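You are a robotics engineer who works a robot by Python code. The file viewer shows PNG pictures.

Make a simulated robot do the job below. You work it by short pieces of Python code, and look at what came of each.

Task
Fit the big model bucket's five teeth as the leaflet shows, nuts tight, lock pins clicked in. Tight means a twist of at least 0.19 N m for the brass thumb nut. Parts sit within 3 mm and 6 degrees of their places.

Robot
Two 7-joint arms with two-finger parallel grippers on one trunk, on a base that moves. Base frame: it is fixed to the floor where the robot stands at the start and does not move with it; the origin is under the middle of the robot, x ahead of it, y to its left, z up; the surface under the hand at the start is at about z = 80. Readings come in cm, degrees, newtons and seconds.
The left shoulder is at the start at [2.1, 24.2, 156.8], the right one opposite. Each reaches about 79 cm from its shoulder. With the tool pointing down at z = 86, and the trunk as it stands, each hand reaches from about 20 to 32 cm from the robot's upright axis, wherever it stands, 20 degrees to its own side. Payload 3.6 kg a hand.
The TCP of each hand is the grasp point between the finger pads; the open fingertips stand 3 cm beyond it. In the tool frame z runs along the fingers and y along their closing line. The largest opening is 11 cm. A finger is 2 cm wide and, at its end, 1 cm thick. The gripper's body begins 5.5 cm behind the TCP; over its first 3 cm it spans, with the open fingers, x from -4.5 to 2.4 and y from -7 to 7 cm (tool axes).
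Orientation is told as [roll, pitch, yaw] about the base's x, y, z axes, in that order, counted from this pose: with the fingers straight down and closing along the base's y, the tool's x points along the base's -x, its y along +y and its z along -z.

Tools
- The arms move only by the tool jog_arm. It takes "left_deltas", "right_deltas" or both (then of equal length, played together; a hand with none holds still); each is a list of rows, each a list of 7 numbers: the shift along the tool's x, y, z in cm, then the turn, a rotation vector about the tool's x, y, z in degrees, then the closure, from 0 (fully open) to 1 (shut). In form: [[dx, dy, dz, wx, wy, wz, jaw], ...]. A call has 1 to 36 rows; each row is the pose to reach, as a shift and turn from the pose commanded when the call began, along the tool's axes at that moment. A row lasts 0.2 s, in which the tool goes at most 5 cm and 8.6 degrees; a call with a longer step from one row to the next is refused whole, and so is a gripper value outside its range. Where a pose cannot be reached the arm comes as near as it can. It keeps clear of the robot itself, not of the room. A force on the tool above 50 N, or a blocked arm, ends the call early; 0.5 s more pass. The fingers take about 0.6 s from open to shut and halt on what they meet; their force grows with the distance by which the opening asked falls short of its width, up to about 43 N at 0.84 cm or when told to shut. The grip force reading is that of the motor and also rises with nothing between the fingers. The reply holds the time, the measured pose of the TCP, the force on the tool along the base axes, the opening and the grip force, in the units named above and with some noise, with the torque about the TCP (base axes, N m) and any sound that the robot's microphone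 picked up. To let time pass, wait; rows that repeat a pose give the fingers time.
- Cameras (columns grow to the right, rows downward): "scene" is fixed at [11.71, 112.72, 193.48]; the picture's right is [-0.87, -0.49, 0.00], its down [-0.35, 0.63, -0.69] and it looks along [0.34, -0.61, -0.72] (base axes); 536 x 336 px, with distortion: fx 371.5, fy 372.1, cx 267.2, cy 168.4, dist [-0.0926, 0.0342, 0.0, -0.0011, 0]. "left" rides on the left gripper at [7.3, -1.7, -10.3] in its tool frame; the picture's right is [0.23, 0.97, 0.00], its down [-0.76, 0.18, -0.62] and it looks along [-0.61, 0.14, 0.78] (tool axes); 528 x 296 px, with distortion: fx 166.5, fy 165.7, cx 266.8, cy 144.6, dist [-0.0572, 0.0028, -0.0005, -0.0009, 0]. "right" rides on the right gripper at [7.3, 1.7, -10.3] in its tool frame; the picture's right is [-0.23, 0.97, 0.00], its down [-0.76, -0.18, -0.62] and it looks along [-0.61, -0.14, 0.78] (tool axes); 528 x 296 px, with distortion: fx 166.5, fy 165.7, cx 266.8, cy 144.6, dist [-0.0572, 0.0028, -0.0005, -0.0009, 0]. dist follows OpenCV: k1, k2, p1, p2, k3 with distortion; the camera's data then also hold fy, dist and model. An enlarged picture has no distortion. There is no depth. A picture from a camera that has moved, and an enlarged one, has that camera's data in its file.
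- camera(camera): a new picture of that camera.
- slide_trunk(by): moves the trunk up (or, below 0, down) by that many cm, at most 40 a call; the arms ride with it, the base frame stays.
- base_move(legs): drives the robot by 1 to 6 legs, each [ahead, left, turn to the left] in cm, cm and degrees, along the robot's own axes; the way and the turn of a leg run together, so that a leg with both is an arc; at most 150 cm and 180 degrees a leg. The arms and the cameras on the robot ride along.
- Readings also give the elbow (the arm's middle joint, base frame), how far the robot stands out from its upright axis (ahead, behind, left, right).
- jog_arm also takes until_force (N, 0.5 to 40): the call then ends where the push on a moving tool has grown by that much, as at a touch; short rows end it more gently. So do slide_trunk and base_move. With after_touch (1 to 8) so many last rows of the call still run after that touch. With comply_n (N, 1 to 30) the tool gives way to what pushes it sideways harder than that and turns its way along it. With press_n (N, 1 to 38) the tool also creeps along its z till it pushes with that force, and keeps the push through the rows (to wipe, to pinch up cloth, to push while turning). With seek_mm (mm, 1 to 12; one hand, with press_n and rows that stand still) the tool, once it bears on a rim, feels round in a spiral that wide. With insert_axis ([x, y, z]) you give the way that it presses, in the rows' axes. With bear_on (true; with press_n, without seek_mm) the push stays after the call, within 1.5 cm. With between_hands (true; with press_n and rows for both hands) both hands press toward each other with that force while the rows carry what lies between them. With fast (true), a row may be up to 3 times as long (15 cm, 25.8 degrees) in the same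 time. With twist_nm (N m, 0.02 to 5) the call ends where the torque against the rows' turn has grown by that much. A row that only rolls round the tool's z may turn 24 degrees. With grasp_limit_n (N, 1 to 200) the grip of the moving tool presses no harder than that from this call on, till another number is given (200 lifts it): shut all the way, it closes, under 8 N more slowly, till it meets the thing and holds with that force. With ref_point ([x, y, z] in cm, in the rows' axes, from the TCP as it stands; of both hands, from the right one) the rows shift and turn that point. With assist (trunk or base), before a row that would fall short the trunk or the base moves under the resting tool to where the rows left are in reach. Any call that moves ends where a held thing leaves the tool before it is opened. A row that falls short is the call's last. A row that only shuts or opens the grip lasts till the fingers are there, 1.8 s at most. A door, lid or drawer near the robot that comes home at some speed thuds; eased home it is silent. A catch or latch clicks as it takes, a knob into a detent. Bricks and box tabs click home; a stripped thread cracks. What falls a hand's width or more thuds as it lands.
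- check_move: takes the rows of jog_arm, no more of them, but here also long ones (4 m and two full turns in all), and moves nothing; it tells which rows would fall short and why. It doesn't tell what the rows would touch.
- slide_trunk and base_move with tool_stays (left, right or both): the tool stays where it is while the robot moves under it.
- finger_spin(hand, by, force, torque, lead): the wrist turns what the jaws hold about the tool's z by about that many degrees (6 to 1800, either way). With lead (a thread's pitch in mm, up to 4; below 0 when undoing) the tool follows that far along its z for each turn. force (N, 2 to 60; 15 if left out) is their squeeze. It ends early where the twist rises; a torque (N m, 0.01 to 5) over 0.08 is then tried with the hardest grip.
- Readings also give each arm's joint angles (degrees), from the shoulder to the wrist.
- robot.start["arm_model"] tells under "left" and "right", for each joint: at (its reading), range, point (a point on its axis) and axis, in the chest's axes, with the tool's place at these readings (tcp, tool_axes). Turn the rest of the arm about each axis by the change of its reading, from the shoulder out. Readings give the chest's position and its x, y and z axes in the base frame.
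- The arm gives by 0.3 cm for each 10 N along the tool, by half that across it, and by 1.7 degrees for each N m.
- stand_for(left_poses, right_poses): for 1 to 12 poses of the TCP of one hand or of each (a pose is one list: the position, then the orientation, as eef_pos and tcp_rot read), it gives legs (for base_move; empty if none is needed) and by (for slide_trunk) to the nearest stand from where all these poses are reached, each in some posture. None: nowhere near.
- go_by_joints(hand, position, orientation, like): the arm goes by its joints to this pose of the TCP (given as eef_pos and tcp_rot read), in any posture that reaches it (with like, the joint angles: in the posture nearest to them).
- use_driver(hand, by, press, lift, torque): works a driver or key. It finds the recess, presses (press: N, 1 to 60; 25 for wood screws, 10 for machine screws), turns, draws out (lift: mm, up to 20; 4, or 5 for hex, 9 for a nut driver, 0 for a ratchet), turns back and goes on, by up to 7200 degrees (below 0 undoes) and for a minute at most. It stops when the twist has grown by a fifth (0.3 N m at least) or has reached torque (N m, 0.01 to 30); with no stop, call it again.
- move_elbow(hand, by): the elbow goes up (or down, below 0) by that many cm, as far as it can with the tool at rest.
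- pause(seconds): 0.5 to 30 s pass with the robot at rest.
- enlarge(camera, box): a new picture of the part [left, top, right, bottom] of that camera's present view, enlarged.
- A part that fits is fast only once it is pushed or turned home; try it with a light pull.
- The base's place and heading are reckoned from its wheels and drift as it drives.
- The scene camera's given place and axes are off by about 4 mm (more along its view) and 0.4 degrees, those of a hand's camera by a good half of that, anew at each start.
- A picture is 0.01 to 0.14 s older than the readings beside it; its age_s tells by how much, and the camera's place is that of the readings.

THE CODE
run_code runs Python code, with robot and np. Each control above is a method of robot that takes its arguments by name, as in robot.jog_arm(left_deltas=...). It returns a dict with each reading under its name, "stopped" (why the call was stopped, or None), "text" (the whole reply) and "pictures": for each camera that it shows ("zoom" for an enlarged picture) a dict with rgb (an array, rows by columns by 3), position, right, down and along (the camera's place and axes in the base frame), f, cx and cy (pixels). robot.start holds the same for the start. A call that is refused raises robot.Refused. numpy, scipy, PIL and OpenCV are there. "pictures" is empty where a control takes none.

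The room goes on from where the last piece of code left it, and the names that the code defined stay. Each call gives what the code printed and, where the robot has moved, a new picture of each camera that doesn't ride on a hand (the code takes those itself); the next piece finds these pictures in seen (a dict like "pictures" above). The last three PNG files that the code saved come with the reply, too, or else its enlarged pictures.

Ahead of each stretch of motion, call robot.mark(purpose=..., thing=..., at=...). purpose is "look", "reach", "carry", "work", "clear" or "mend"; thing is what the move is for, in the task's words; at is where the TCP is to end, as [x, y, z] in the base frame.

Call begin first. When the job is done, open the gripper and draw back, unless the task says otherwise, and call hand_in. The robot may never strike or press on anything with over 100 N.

Request:
begin()

```text
The code runs in /workdir/runs/start0.
t: 0.0
left_eef_pos: [39.32, 11.79, 111.76]
left_tcp_rot: [0.0, 0.0, 0.0]
left_wrist_force: [-0.6, -0.6, -0.1]
left_ft_torque: [-0.01, -0.01, -0.01]
left_opening: 10.98
left_gripper_force: 0.2
left_joint angles: [13.9, -4.3, -18.0, 88.5, 46.8, -129.2, 65.0]
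left_elbow: [12.41, 20.79, 127.13]
right_eef_pos: [47.63, -27.82, 118.47]
right_tcp_rot: [0.0, 0.1, 0.1]
right_wrist_force: [-0.3, 0.3, -0.5]
right_ft_torque: [-0.03, -0.01, 0.0]
right_opening: 11.02
right_gripper_force: 0.0
right_joint angles: [30.3, -7.3, 16.2, 80.7, 112.5, 138.0, 112.1]
right_elbow: [20.04, -20.97, 131.27]
trunk travel left (down, up): [-68.1, 8.3]
robot x, y, heading: [0.13, 0.12, -0.3]
stands out: [53.2, 27.0, 29.9, 34.8]
chest position: [0.13, -0.05, 156.74]
chest axes: [[1.0, 0.0, -0.0021], [0.0, 1.0, 0.0], [0.0021, 0.0, 1.0]]
at 0 s; pictures: scene
```

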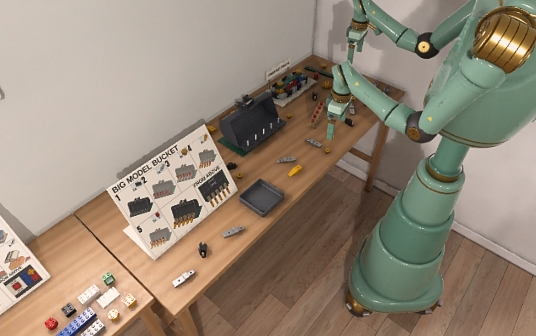

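```python
from PIL import Image
import os
print(os.getcwd())
print(robot.start.keys())
def save(p,name):
    Image.fromarray(np.asarray(p['rgb']).astype(np.uint8)).save(name)
r=robot.enlarge(camera='scene',box=[100,115,245,265]); save(r['pictures']['zoom'],'a.png'); print(r['text']); print({k:v for k,v in r['pictures']['zoom'].items() if k!='rgb'})
r=robot.camera(camera='left'); save(r['pictures']['left'],'b.png');print({k:v for k,v in r['pictures']['left'].items() if k!='rgb'})
r=robot.camera(camera='right'); save(r['pictures']['right'],'c.png')
print(robot.start['arm_model'])
```

```text
/workdir/runs/start0
dict_keys(['stopped', 'text', 't', 'left_eef_pos', 'left_tcp_rot', 'left_wrist_force', 'left_ft_torque', 'left_opening', 'left_gripper_force', 'left_joint angles', 'left_elbow', 'right_eef_pos', 'right_tcp_rot', 'right_wrist_force', 'right_ft_torque', 'right_opening', 'right_gripper_force', 'right_joint angles', 'right_elbow', 'trunk travel left (down, up)', 'robot x, y, heading', 'stands out', 'chest position', 'chest axes', 'pictures', 'arm_model'])
2.17 times; it has an f, cx and cy of its own
{'position': array([ 11.71, 112.72, 193.48]), 'right': array([-0.8721, -0.4894,  0.    ]), 'down': array([-0.3523,  0.6277, -0.6941]), 'along': array([ 0.3397, -0.6053, -0.7198]), 'f': 806.0, 'cx': 477.4, 'cy': 117.7, 'age_s': 0.111}
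{'position': array([ 32.22,  10.17, 122.09]), 'right': array([-2.261e-01,  9.741e-01,  2.000e-04]), 'down': array([0.762 , 0.1767, 0.623 ]), 'along': array([ 0.6068,  0.141 , -0.7823]), 'f': 166.5, 'cx': 266.8, 'cy': 144.6, 'fy': 165.7, 'dist': array([-0.0572,  0.0028, -0.0005, -0.0009,  0.    ]), 'model': 'radial', 'age_s': 0.104}
{'left': {'at': [13.88, -4.28, -17.97, 88.51, 46.76, -129.2, 65.0], 'range': [[-66.0, 170.0], [-23.0, 147.0], [-147.0, 147.0], [2.0, 144.0], [-164.0, 164.0], [-164.0, 164.0], [-172.0, 172.0]], 'point': [[1.94, 17.38, 0.02], [1.94, 24.18, 0.02], [4.19, 23.48, -9.04], [12.09, 20.95, -29.45], [21.24, 17.9, -30.21], [39.33, 11.84, -25.79], [39.34, 11.84, -31.29]], 'axis': [[0.0, -1.0, 0.0], [0.9707, 0.0, 0.2402], [-0.2395, 0.0747, 0.968], [-0.3166, -0.9486, -0.0051], [-0.9237, 0.3095, -0.2256], [-0.7858, -0.3659, 0.4986], [-0.002, 0.0001, 1.0]], 'slides': [False, False, False, False, False, False, False], 'tcp': [39.36, 11.84, -44.79], 'tool_axes': [[-1.0, 0.0, -0.002], [0.0, 1.0, -0.0001], [0.002, -0.0001, -1.0]]}, 'right': {'at': [30.32, -7.3, 16.25, 80.68, 112.51, 138.02, 112.07], 'range': [[-66.0, 170.0], [-23.0, 147.0], [-147.0, 147.0], [2.0, 144.0], [-164.0, 164.0], [-164.0, 164.0], [-172.0, 172.0]], 'point': [[1.94, -17.36, 0.03], [1.94, -24.16, 0.03], [6.63, -22.97, -7.99], [20.04, -21.01, -25.36], [29.53, -22.85, -25.18], [47.48, -27.81, -19.12], [47.49, -27.81, -24.62]], 'axis': [[0.0, -1.0, 0.0], [-0.8631, 0.0, -0.5051], [0.501, 0.127, -0.8561], [-0.1799, -0.9523, -0.2466], [0.9165, -0.2533, 0.3096], [0.8038, 0.3252, -0.4981], [0.0025, 0.0001, -1.0]], 'slides': [False, False, False, False, False, False, False], 'tcp': [47.53, -27.81, -38.12], 'tool_axes': [[-1.0, 0.0002, -0.0025], [0.0002, 1.0, 0.0001], [0.0025, 0.0001, -1.0]]}}
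at 0 s; pictures: a.png, b.png, c.png
```

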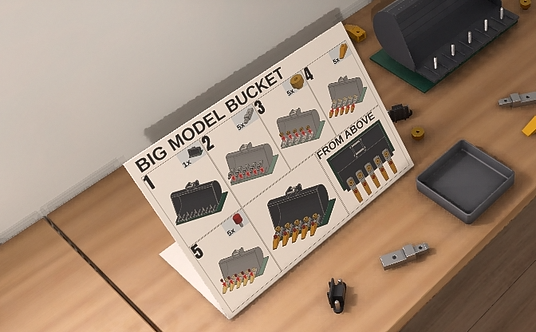

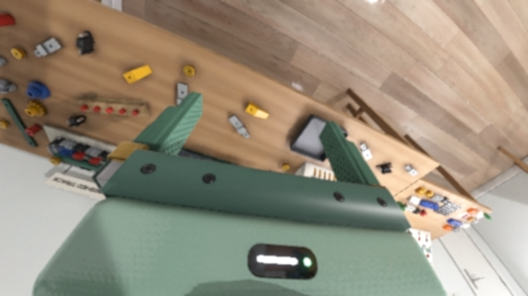

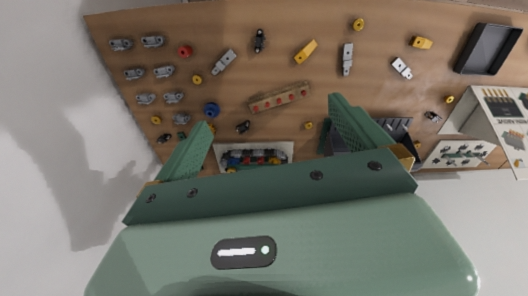

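```python
def zoom(cam,box,name=None,scale=1):
    r=robot.enlarge(camera=cam,box=box); p=r['pictures']['zoom']
    if name:
        im=Image.fromarray(np.asarray(p['rgb']).astype(np.uint8))
        if scale!=1: im=im.resize((int(im.width*scale),int(im.height*scale)),Image.LANCZOS)
        im.save(name)
    return p
zoom('scene',[110,165,185,220],'a.png',2)
zoom('scene',[160,125,235,180],'b.png',2)
zoom('scene',[130,200,205,255],'c.png',2)
```

```text
at 0 s; pictures: a.png, b.png, c.png
```

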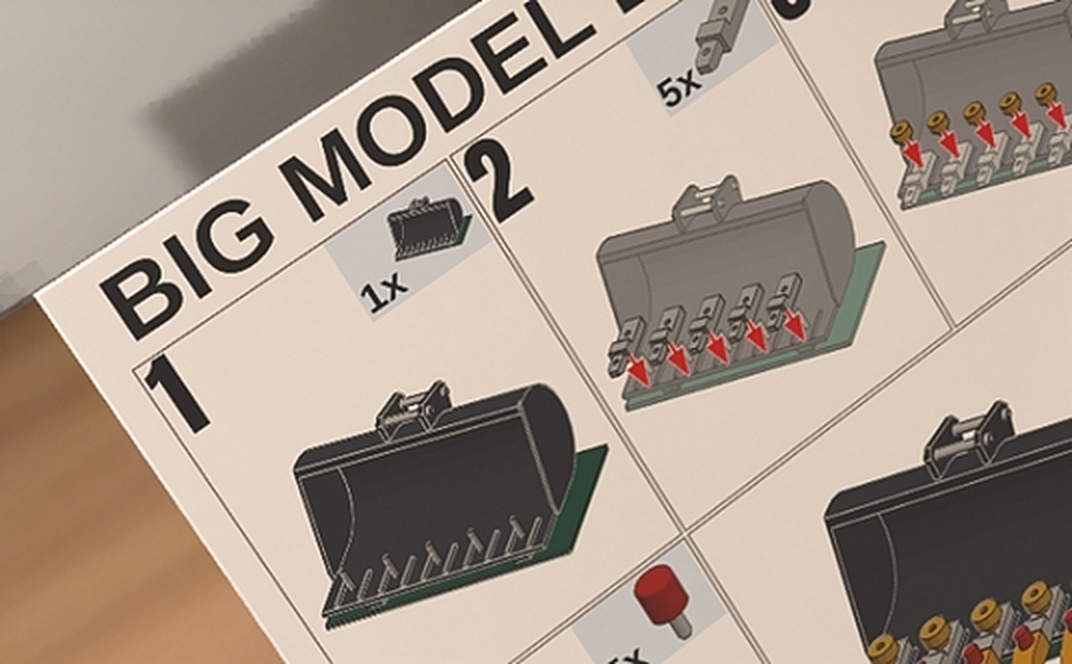

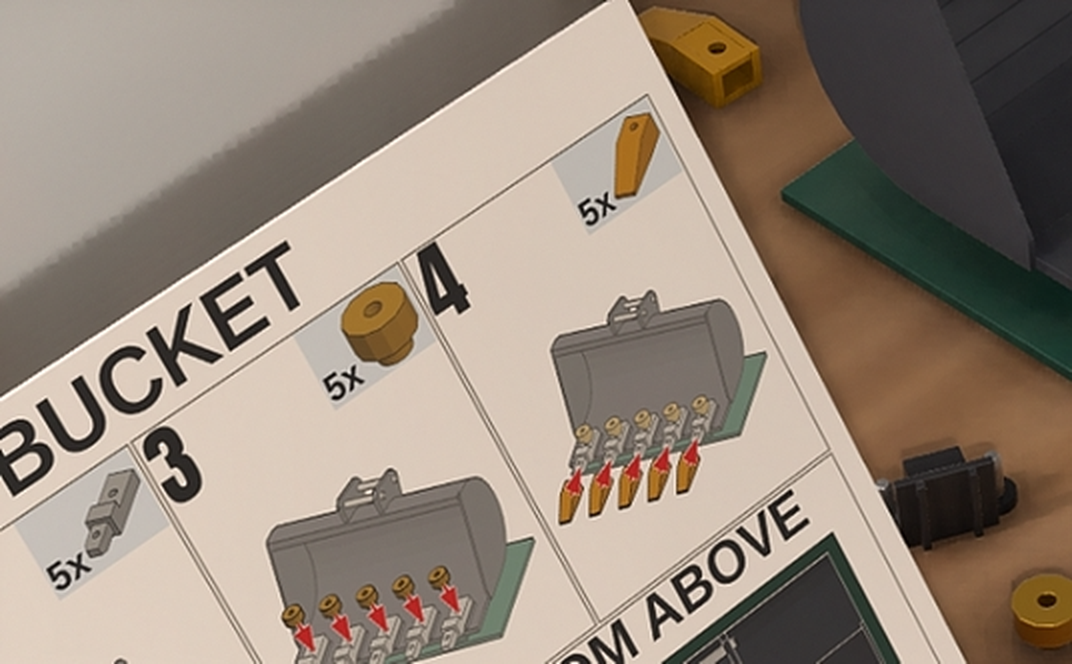

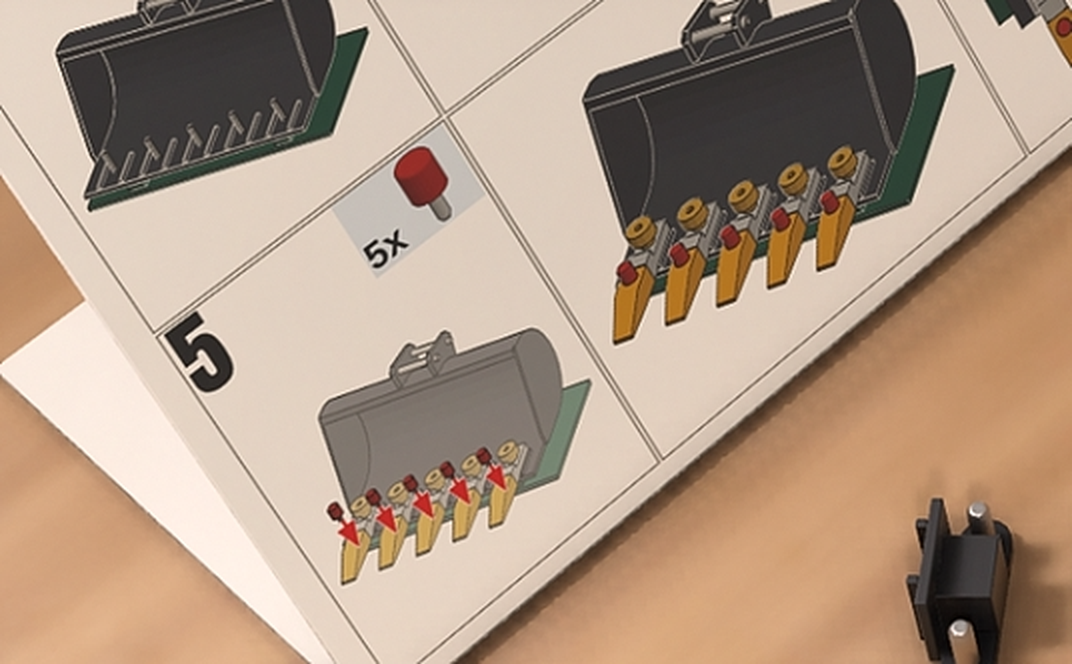

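```python
zoom('scene',[180,165,245,215],'a.png',2)
zoom('scene',[205,85,300,160],'b.png',2)
zoom('scene',[255,50,375,150],'c.png',2)
```

```text
at 0 s; pictures: a.png, b.png, c.png
```

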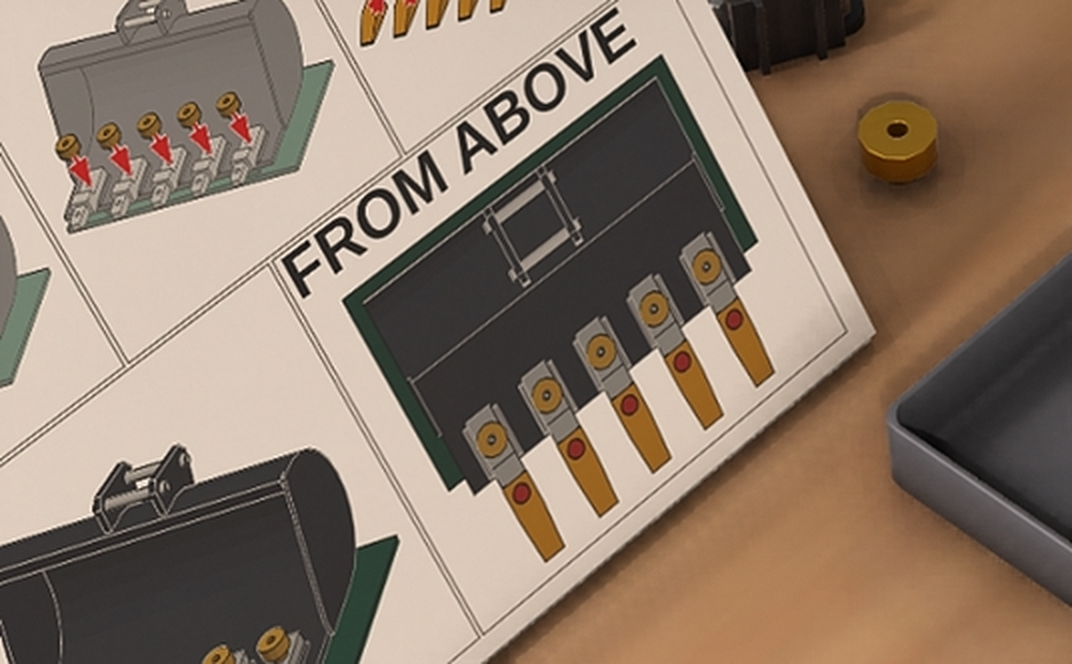

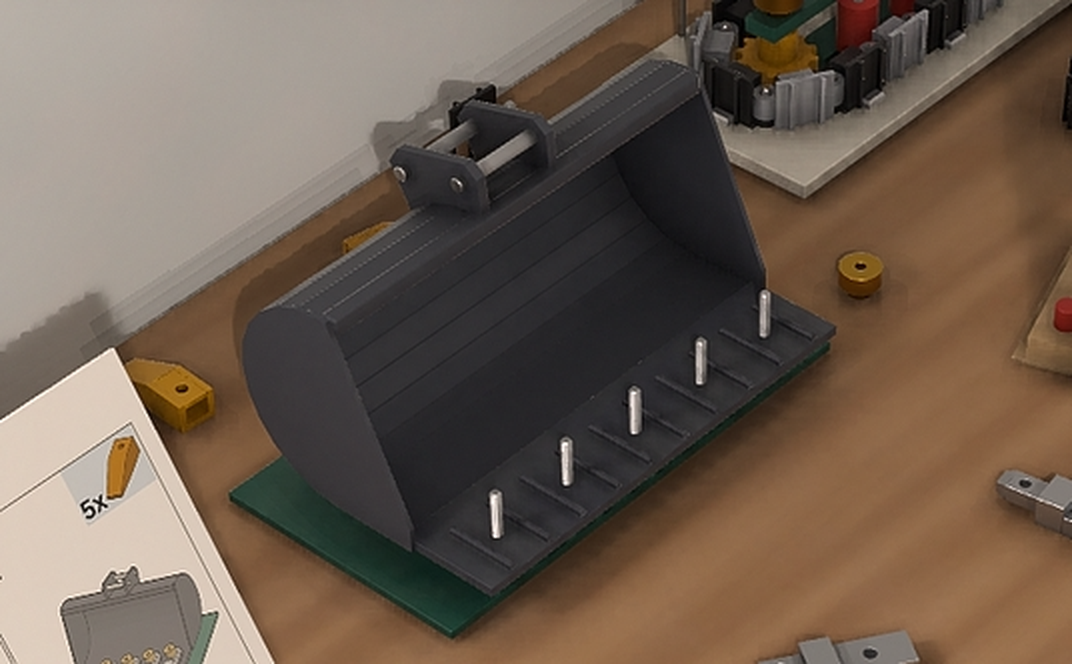

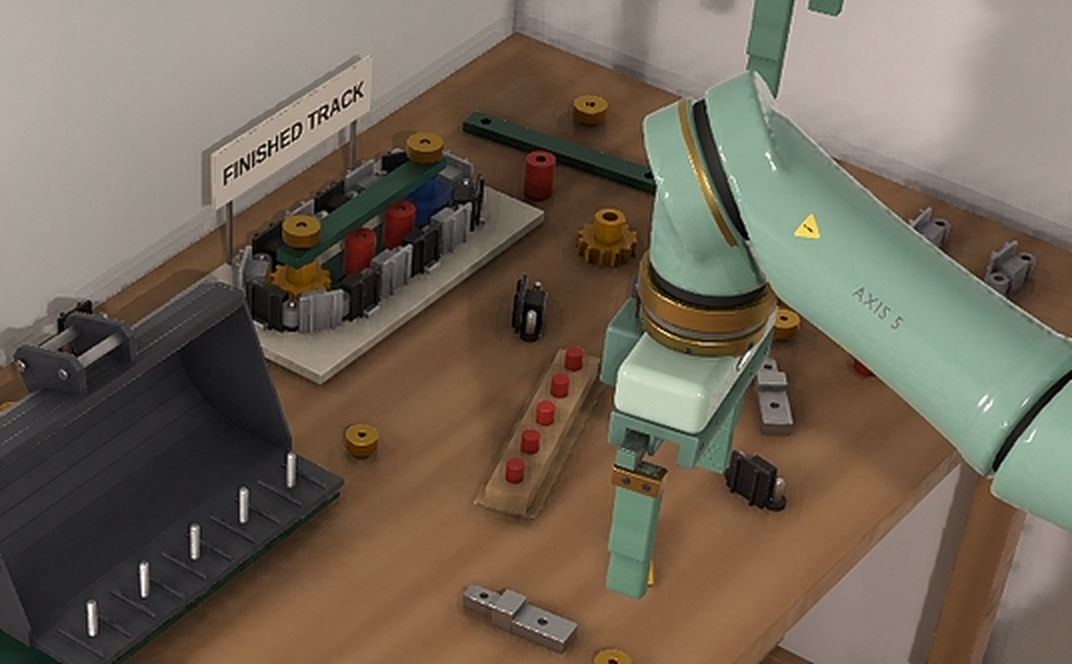

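```python
zoom('right',[90,10,290,175],'a.png',2)
zoom('right',[240,0,440,150],'b.png',2)
zoom('right',[380,10,528,190],'c.png',2)
```

```text
at 0 s; pictures: a.png, b.png, c.png
```

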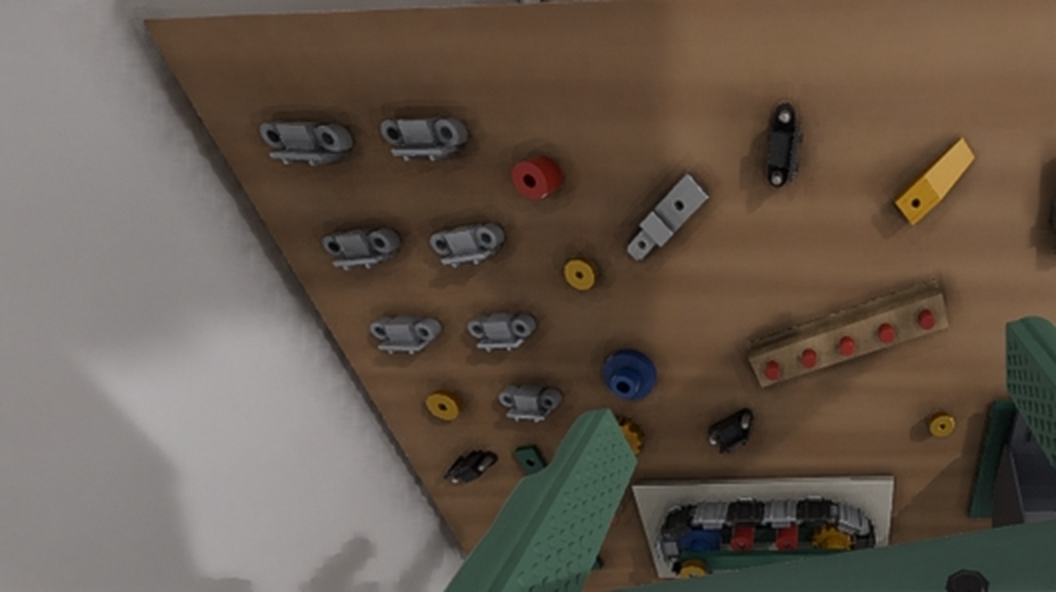

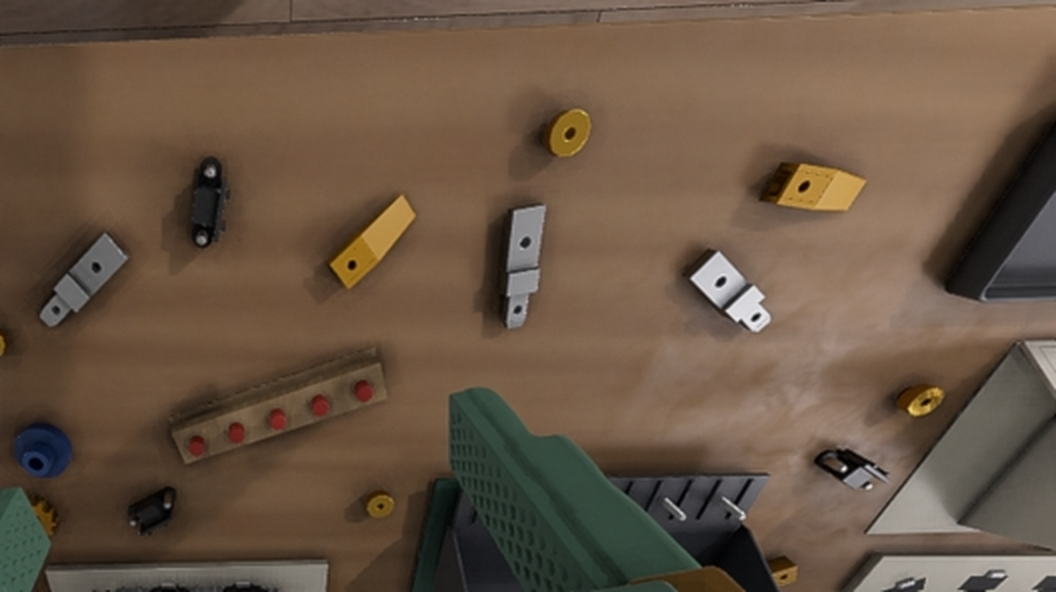

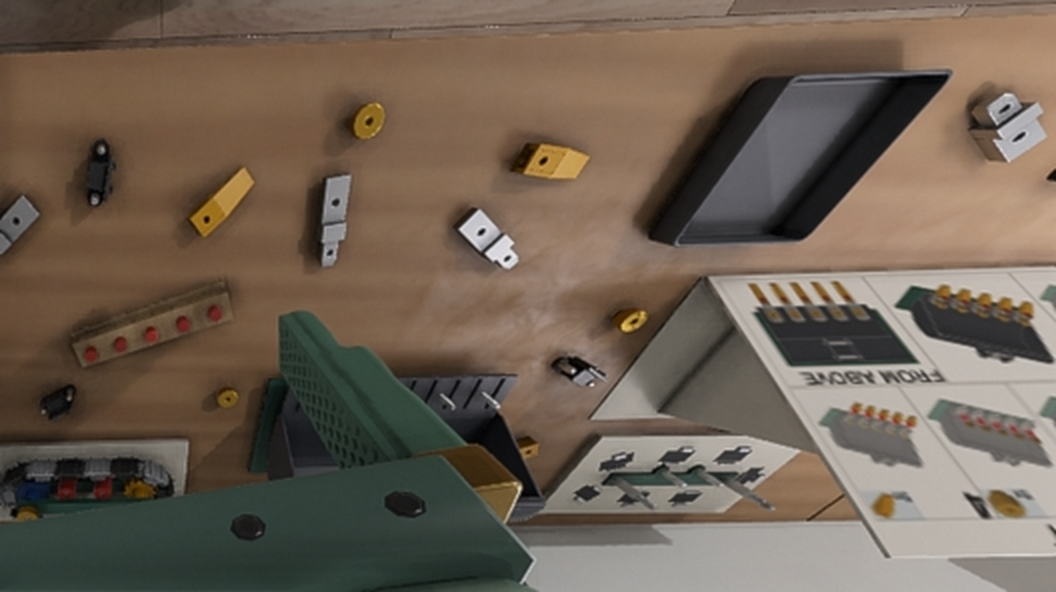

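```python
zoom('scene',[160,205,280,300],'a.png',2)
zoom('scene',[230,130,350,225],'b.png',2)
zoom('left',[130,40,430,210],'c.png',2)
```

```text
at 0 s; pictures: a.png, b.png, c.png
```

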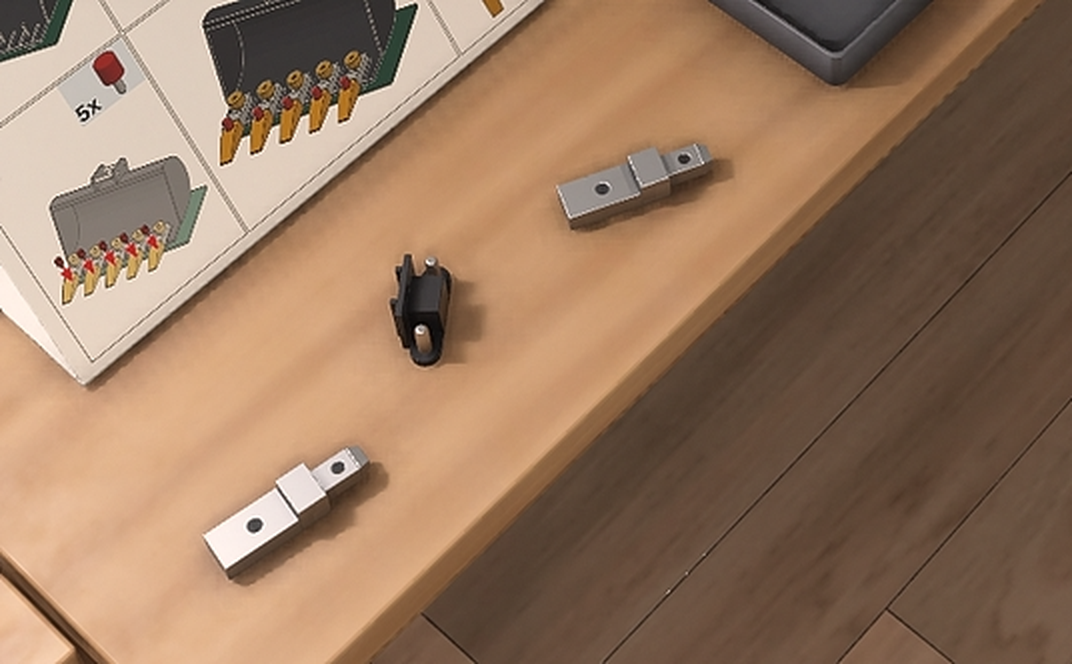

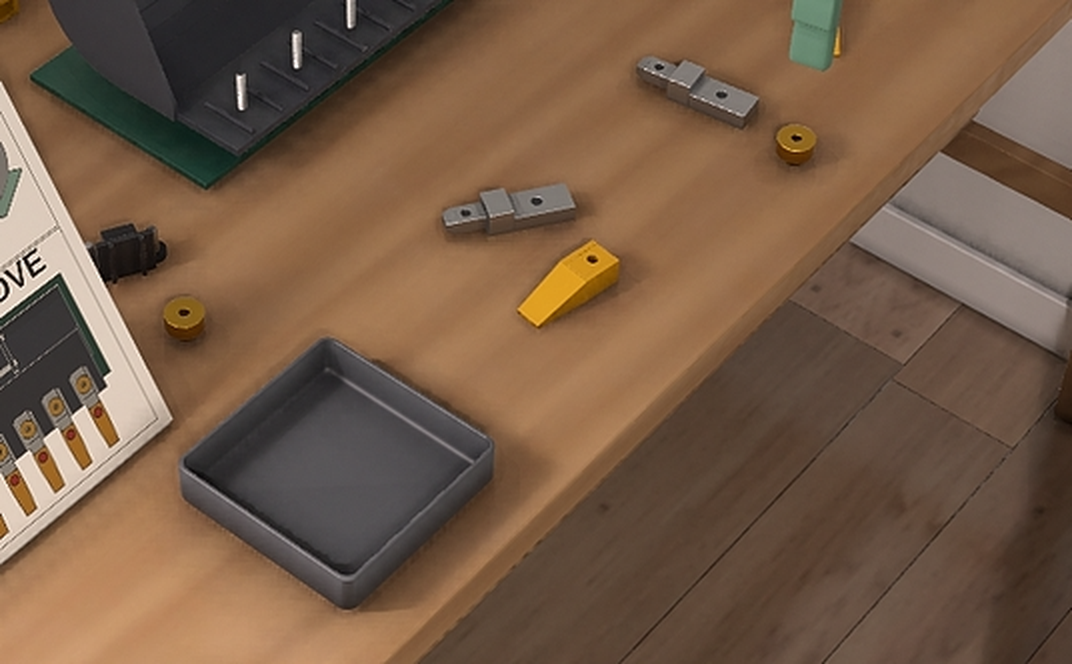

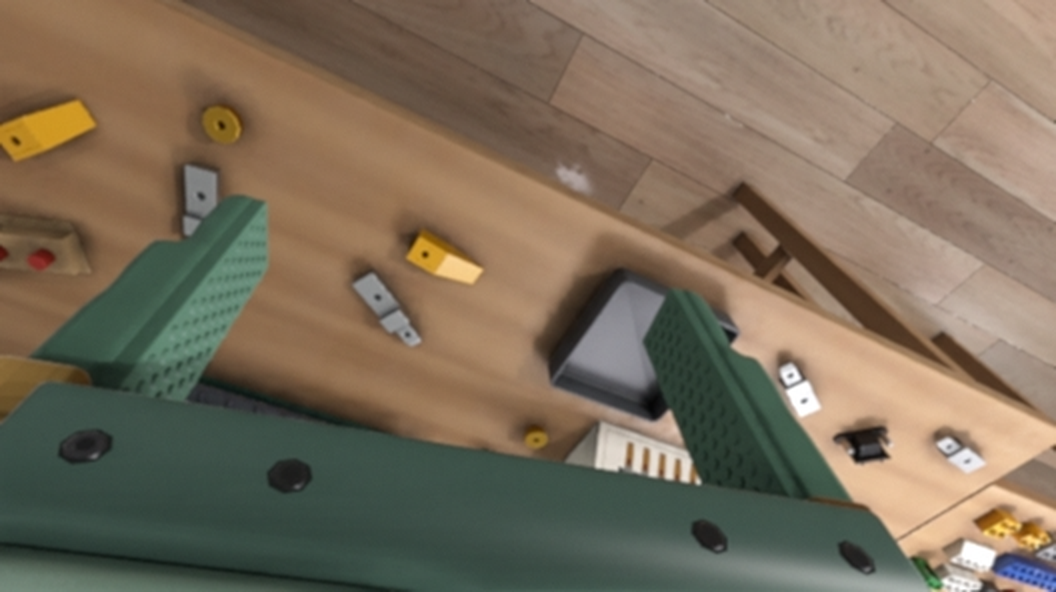

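```python
import cv2, pickle
from scipy.spatial.transform import Rotation as Rot
np.set_printoptions(precision=2,suppress=True,linewidth=160)
def axes(p):
    R=np.array([p['right'],p['down'],p['along']],float)
    U,S,Vt=np.linalg.svd(R); return U@Vt
def proj(p,X):
    X=np.asarray(X,float); c=(X-np.asarray(p['position']))@axes(p).T
    x=c[...,0]/c[...,2]; y=c[...,1]/c[...,2]
    if p.get('dist') is not None:
        k1,k2,p1,p2,k3=p['dist']; r2=x*x+y*y; k=1+k1*r2+k2*r2**2+k3*r2**3
        x,y=x*k+2*p1*x*y+p2*(r2+2*x*x), y*k+p1*(r2+2*y*y)+2*p2*x*y
    return np.stack([p['f']*x+p['cx'],p.get('fy',p['f'])*y+p['cy']],-1)
def ray(p,uv):
    u,v=uv; x=(u-p['cx'])/p['f']; y=(v-p['cy'])/p.get('fy',p['f'])
    if p.get('dist') is not None:
        k1,k2,p1,p2,k3=p['dist']; x0,y0=x,y
        for i in range(50):
            r2=x*x+y*y; k=1+k1*r2+k2*r2**2+k3*r2**3
            x,y=(x0-2*p1*x*y-p2*(r2+2*x*x))/k,(y0-p1*(r2+2*y*y)-2*p2*x*y)/k
    d=np.array([x,y,1])@axes(p); return np.asarray(p['position'],float),d/np.linalg.norm(d)
def atz(p,uv,z):
    o,d=ray(p,uv); return o+d*(z-o[2])/d[2]
def tri(obs):
    A=np.zeros((3,3));b=np.zeros(3);rs=[]
    for p,uv in obs:
        o,d=ray(p,uv); M=np.eye(3)-np.outer(d,d); A+=M;b+=M@o; rs.append((o,M))
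    X=np.linalg.solve(A,b); return X,[round(float(np.linalg.norm(M@(X-o))),3) for o,M in rs]
def ortho(p,z,xr,yr,s,grid=5):
    # picture: up=+x, left=+y
    xs=np.arange(xr[1],xr[0],-1/s); ys=np.arange(yr[1],yr[0],-1/s)
    Y,X=np.meshgrid(ys,xs); P=np.stack([X,Y,np.full_like(X,z)],-1)
    uv=proj(p,P).astype(np.float32)
    dep=(P-np.asarray(p['position']))@axes(p)[2]
    uv[dep<=0]=-100
    im=cv2.remap(np.asarray(p['rgb']).astype(np.uint8),uv[...,0],uv[...,1],cv2.INTER_CUBIC)
    if grid: im=drawgrid(im,xr,yr,s,grid)
    return im
def drawgrid(im,xr,yr,s,grid):
    im=np.ascontiguousarray(im)
    for x in np.arange(np.ceil(xr[0]/grid)*grid,xr[1],grid):
        for y in np.arange(np.ceil(yr[0]/grid)*grid,yr[1],grid):
            c=(int(round((yr[1]-y)*s)),int(round((xr[1]-x)*s)))
            cv2.drawMarker(im,c,(0,255,255),cv2.MARKER_CROSS,5,1)
        cv2.putText(im,'%g'%x,(2,int((xr[1]-x)*s)+4),0,0.4,(255,255,0),1)
    for y in np.arange(np.ceil(yr[0]/grid)*grid,yr[1],grid):
        cv2.putText(im,'%g'%y,(int((yr[1]-y)*s)-8,12),0,0.4,(255,255,0),1)
    return im
def mosaic(cam,z,xr,yr,s,boxes,grid=5):
    out=None; ps=[]
    for b in boxes:
        p=zoom(cam,b); ps.append(p)
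        im=ortho(p,z,xr,yr,s,0)
        q=dict(p); q['rgb']=np.full_like(p['rgb'],255); m=ortho(q,z,xr,yr,s,0).min(-1)>254
        if out is None: out=np.zeros_like(im)
        out[m]=im[m]
    return drawgrid(out,xr,yr,s,grid),ps
boxes=[[x,y,x+107,y+67] for x in range(100,380,95) for y in range(40,300,58)]+[[330,40,437,107],[330,98,437,165]]
im,S0=mosaic('scene',80.5,(20,95),(-75,85),9,boxes); Image.fromarray(im).save('a.png')
boxes=[[x,y,x+132,y+74] for x in (70,180,290,396) for y in (0,60,120)]
im,R0=mosaic('right',80.5,(20,95),(-75,85),9,boxes); Image.fromarray(im).save('b.png')
boxes=[[x,y,x+132,y+74] for x in (0,110,220,330,396) for y in (0,60,120,180)]
im,L0=mosaic('left',80.5,(20,95),(-75,85),9,boxes); Image.fromarray(im).save('c.png')
```

```text
Traceback (most recent call last):
  File "code6", line 60, in <module>
    im,S0=mosaic('scene',80.5,(20,95),(-75,85),9,boxes); Image.fromarray(im).save('a.png')
          ~~~~~~^^^^^^^^^^^^^^^^^^^^^^^^^^^^^^^^^^^^^^^
  File "code6", line 53, in mosaic
    p=zoom(cam,b); ps.append(p)
  File "code2", line 3, in zoom
    r=robot.enlarge(camera=cam,box=box); p=r['pictures']['zoom']
Refused: 339 is not a number from 0 to 336
at 0 s; pictures: 018_zoom.png, 019_zoom.png, 020_zoom.png
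```

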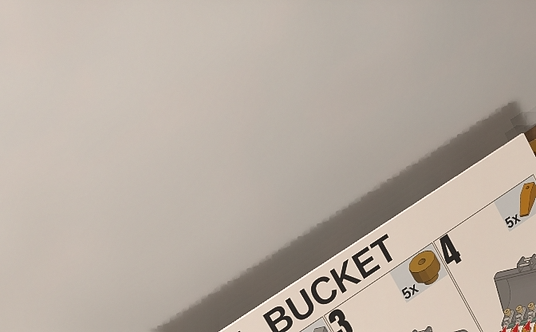

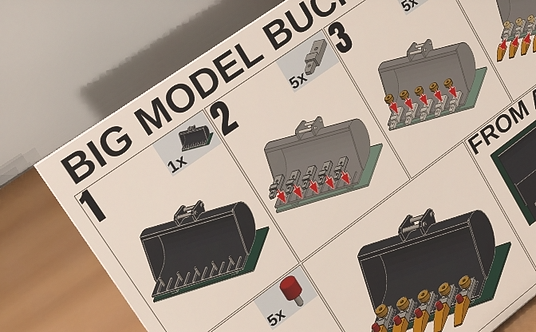

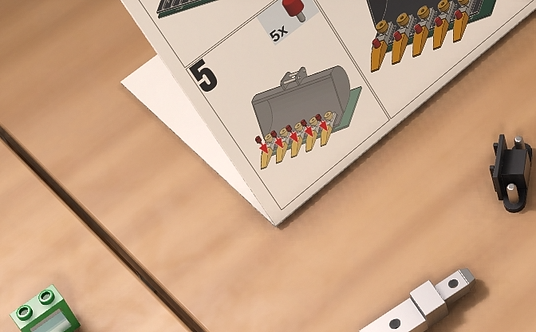

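```python
boxes=[[x,y,x+107,y+67] for x in range(100,380,95) for y in (40,98,156,214,268)]+[[330,40,437,107],[330,98,437,165]]
im,S0=mosaic('scene',80.5,(20,95),(-75,85),9,boxes); Image.fromarray(im).save('a.png')
boxes=[[x,y,x+132,y+74] for x in (70,180,290,396) for y in (0,60,120)]
im,R0=mosaic('right',80.5,(20,95),(-75,85),9,boxes); Image.fromarray(im).save('b.png')
boxes=[[x,y,x+132,y+74] for x in (0,110,220,330,396) for y in (0,60,120,180)]
im,L0=mosaic('left',80.5,(20,95),(-75,85),9,boxes); Image.fromarray(im).save('c.png')
```

```text
at 0 s; pictures: a.png, b.png, c.png
```

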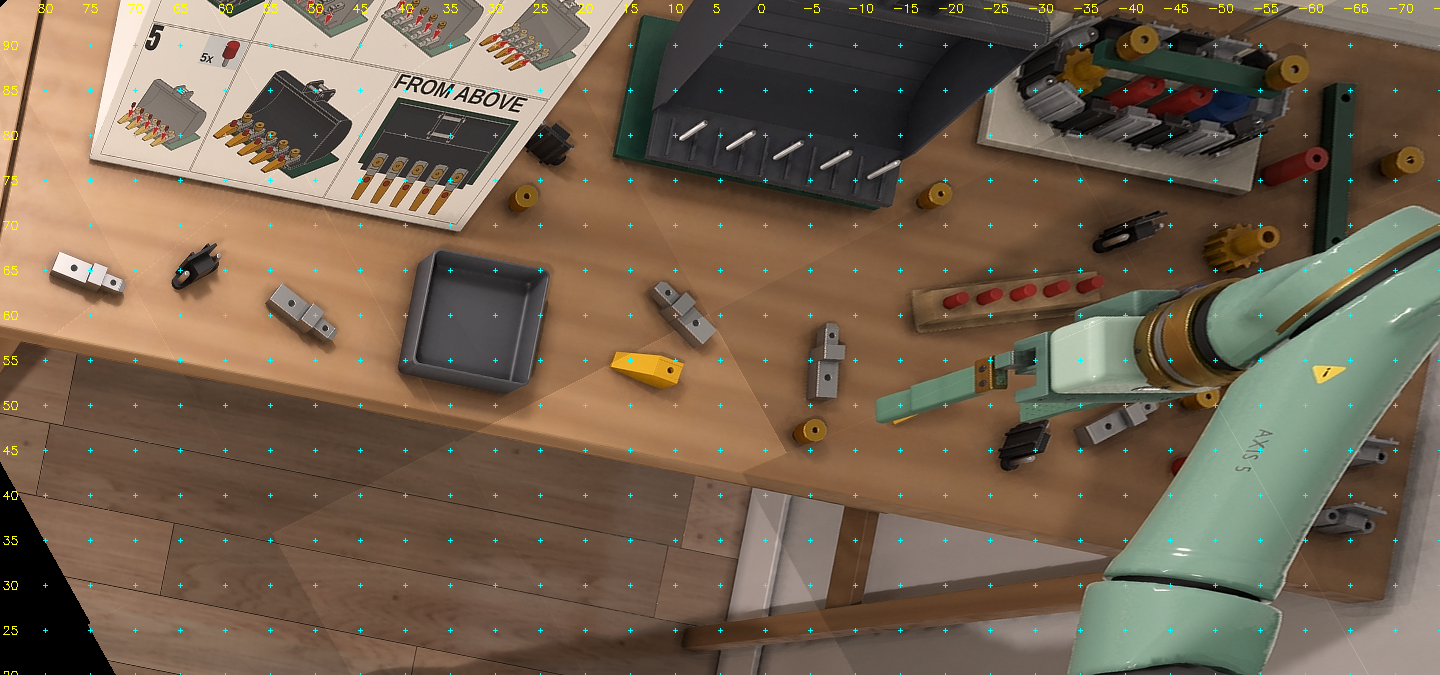

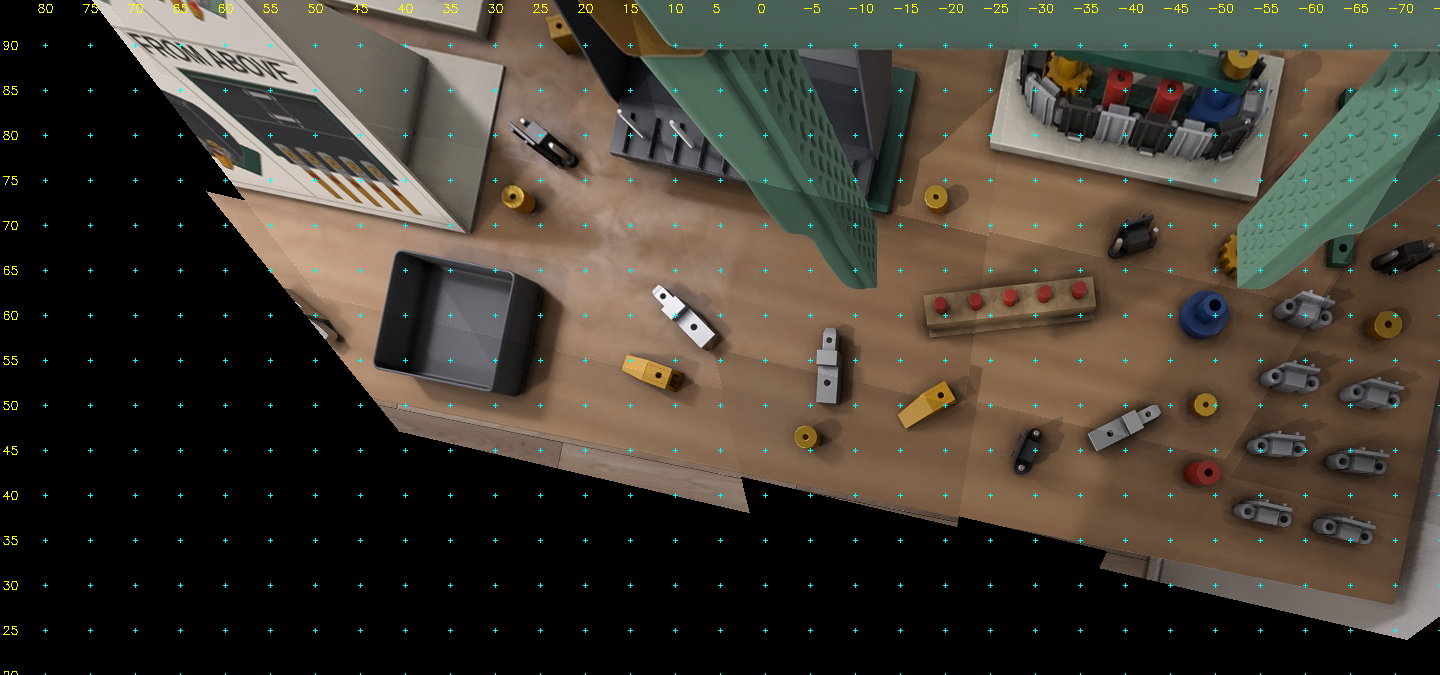

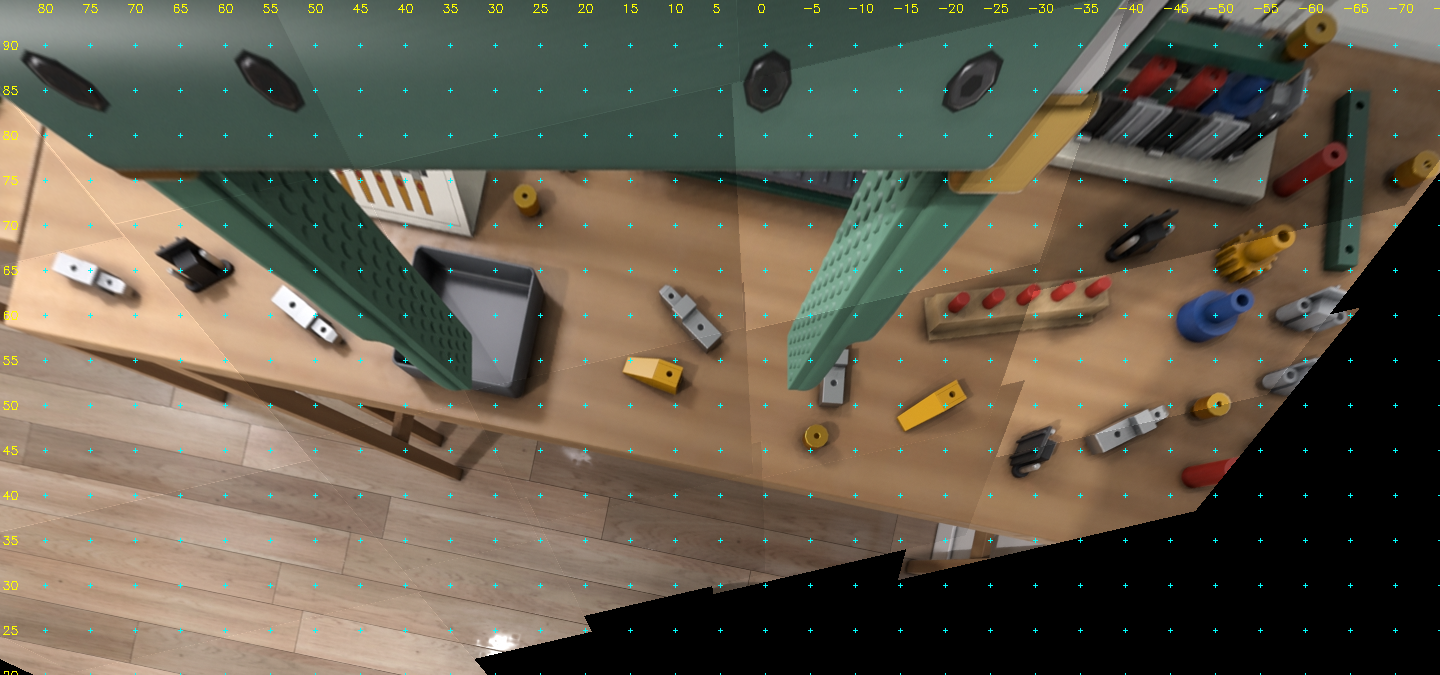

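```python
im,_=mosaic('scene',80.5,(65,135),(-75,85),9,[[x,y,x+107,y+67] for x in range(70,330,95) for y in (40,98,156,214)]); Image.fromarray(im).save('a.png')
zoom('scene',[200,90,260,140],'b.png',2)
zoom('right',[380,110,528,200],'c.png',2)
```

```text
at 0 s; pictures: a.png, b.png, c.png
```

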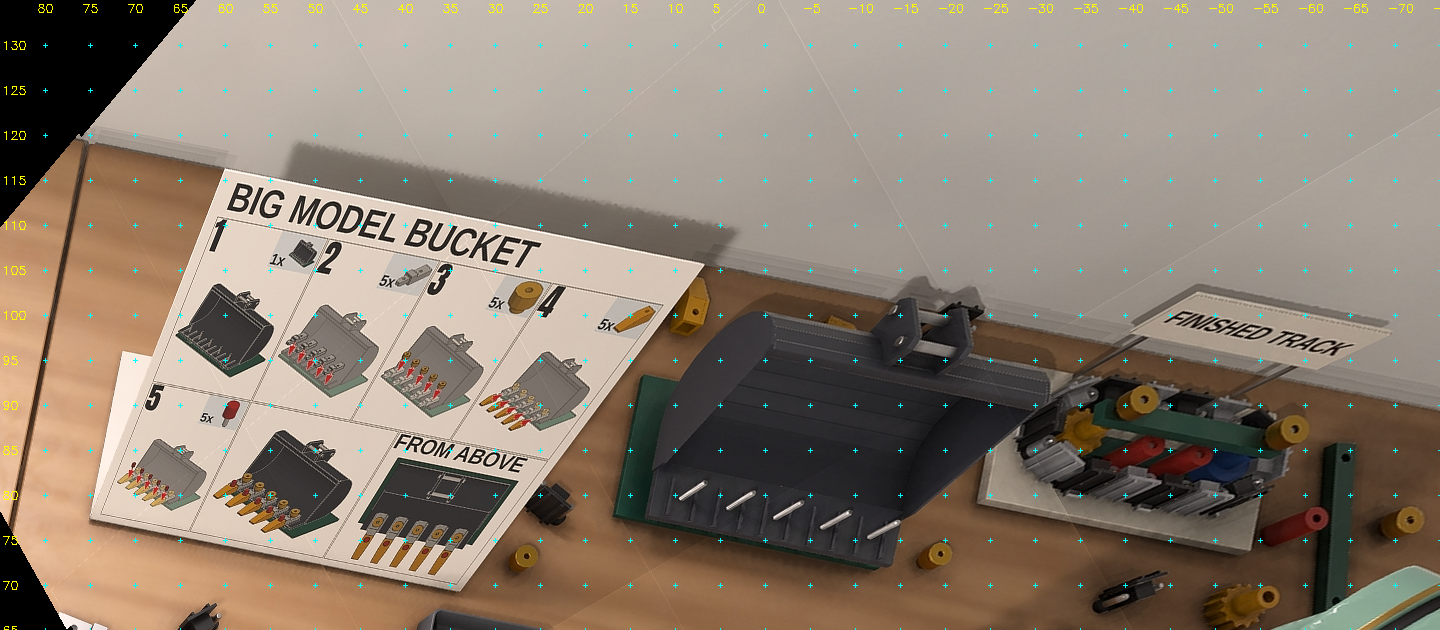

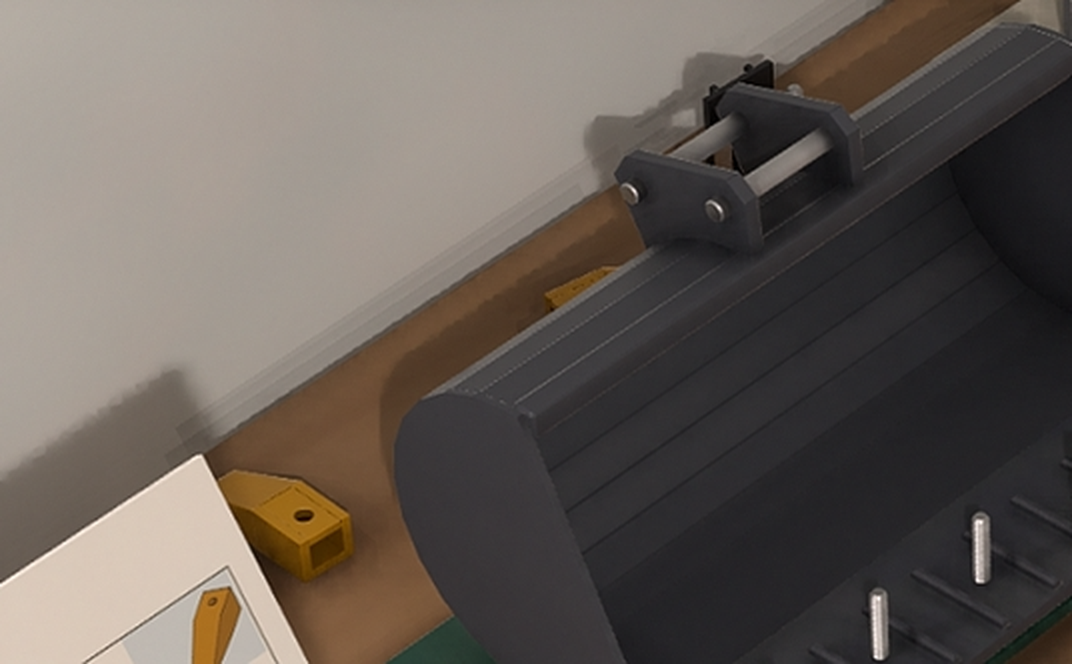

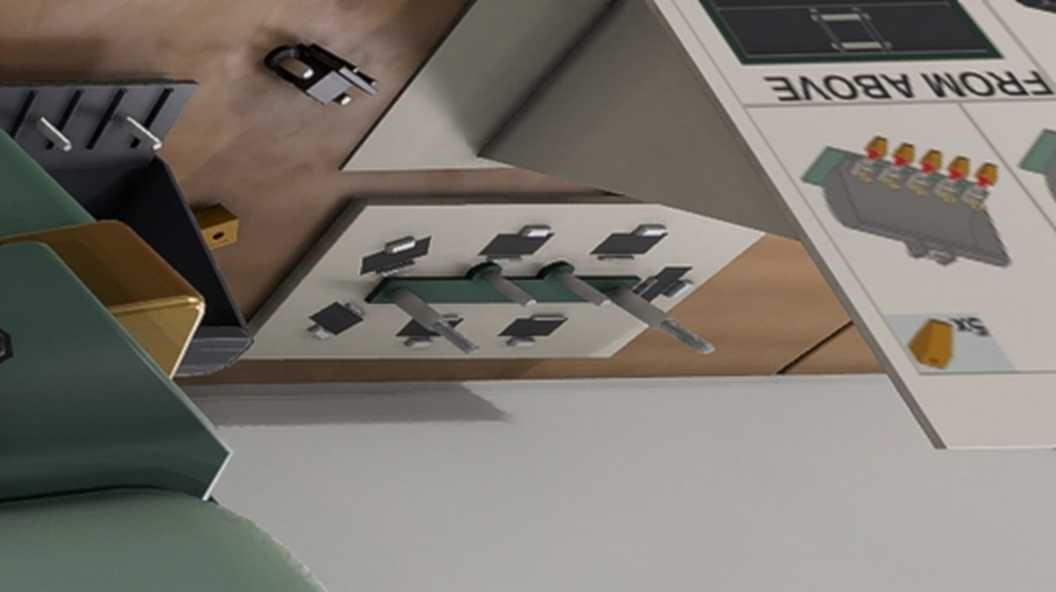

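```python
def show(p,name,scale=2,crop=None,ticks=True):
    im=np.asarray(p['rgb']).astype(np.uint8)
    x0,y0=0,0
    if crop: x0,y0,x1,y1=crop; im=im[y0:y1,x0:x1]
    im=cv2.resize(im,None,fx=scale,fy=scale,interpolation=cv2.INTER_CUBIC)
    Image.fromarray(im).save(name)
def px(u,v,scale=2,crop=(0,0)):
    return ((u+0.5)/scale-0.5+crop[0],(v+0.5)/scale-0.5+crop[1])
Sb=zoom('scene',[212,92,292,160]); show(Sb,'a.png',2); print(Sb['rgb'].shape,Sb['f'])
Rb=zoom('right',[310,105,430,175]); show(Rb,'b.png',2); print(Rb['rgb'].shape,Rb['f'])
Lb=zoom('left',[0,60,130,190]); show(Lb,'c.png',2)
```

```text
(332, 536, 3) 1803.8
(296, 528, 3) 656.3
at 0 s; pictures: a.png, b.png, c.png
```

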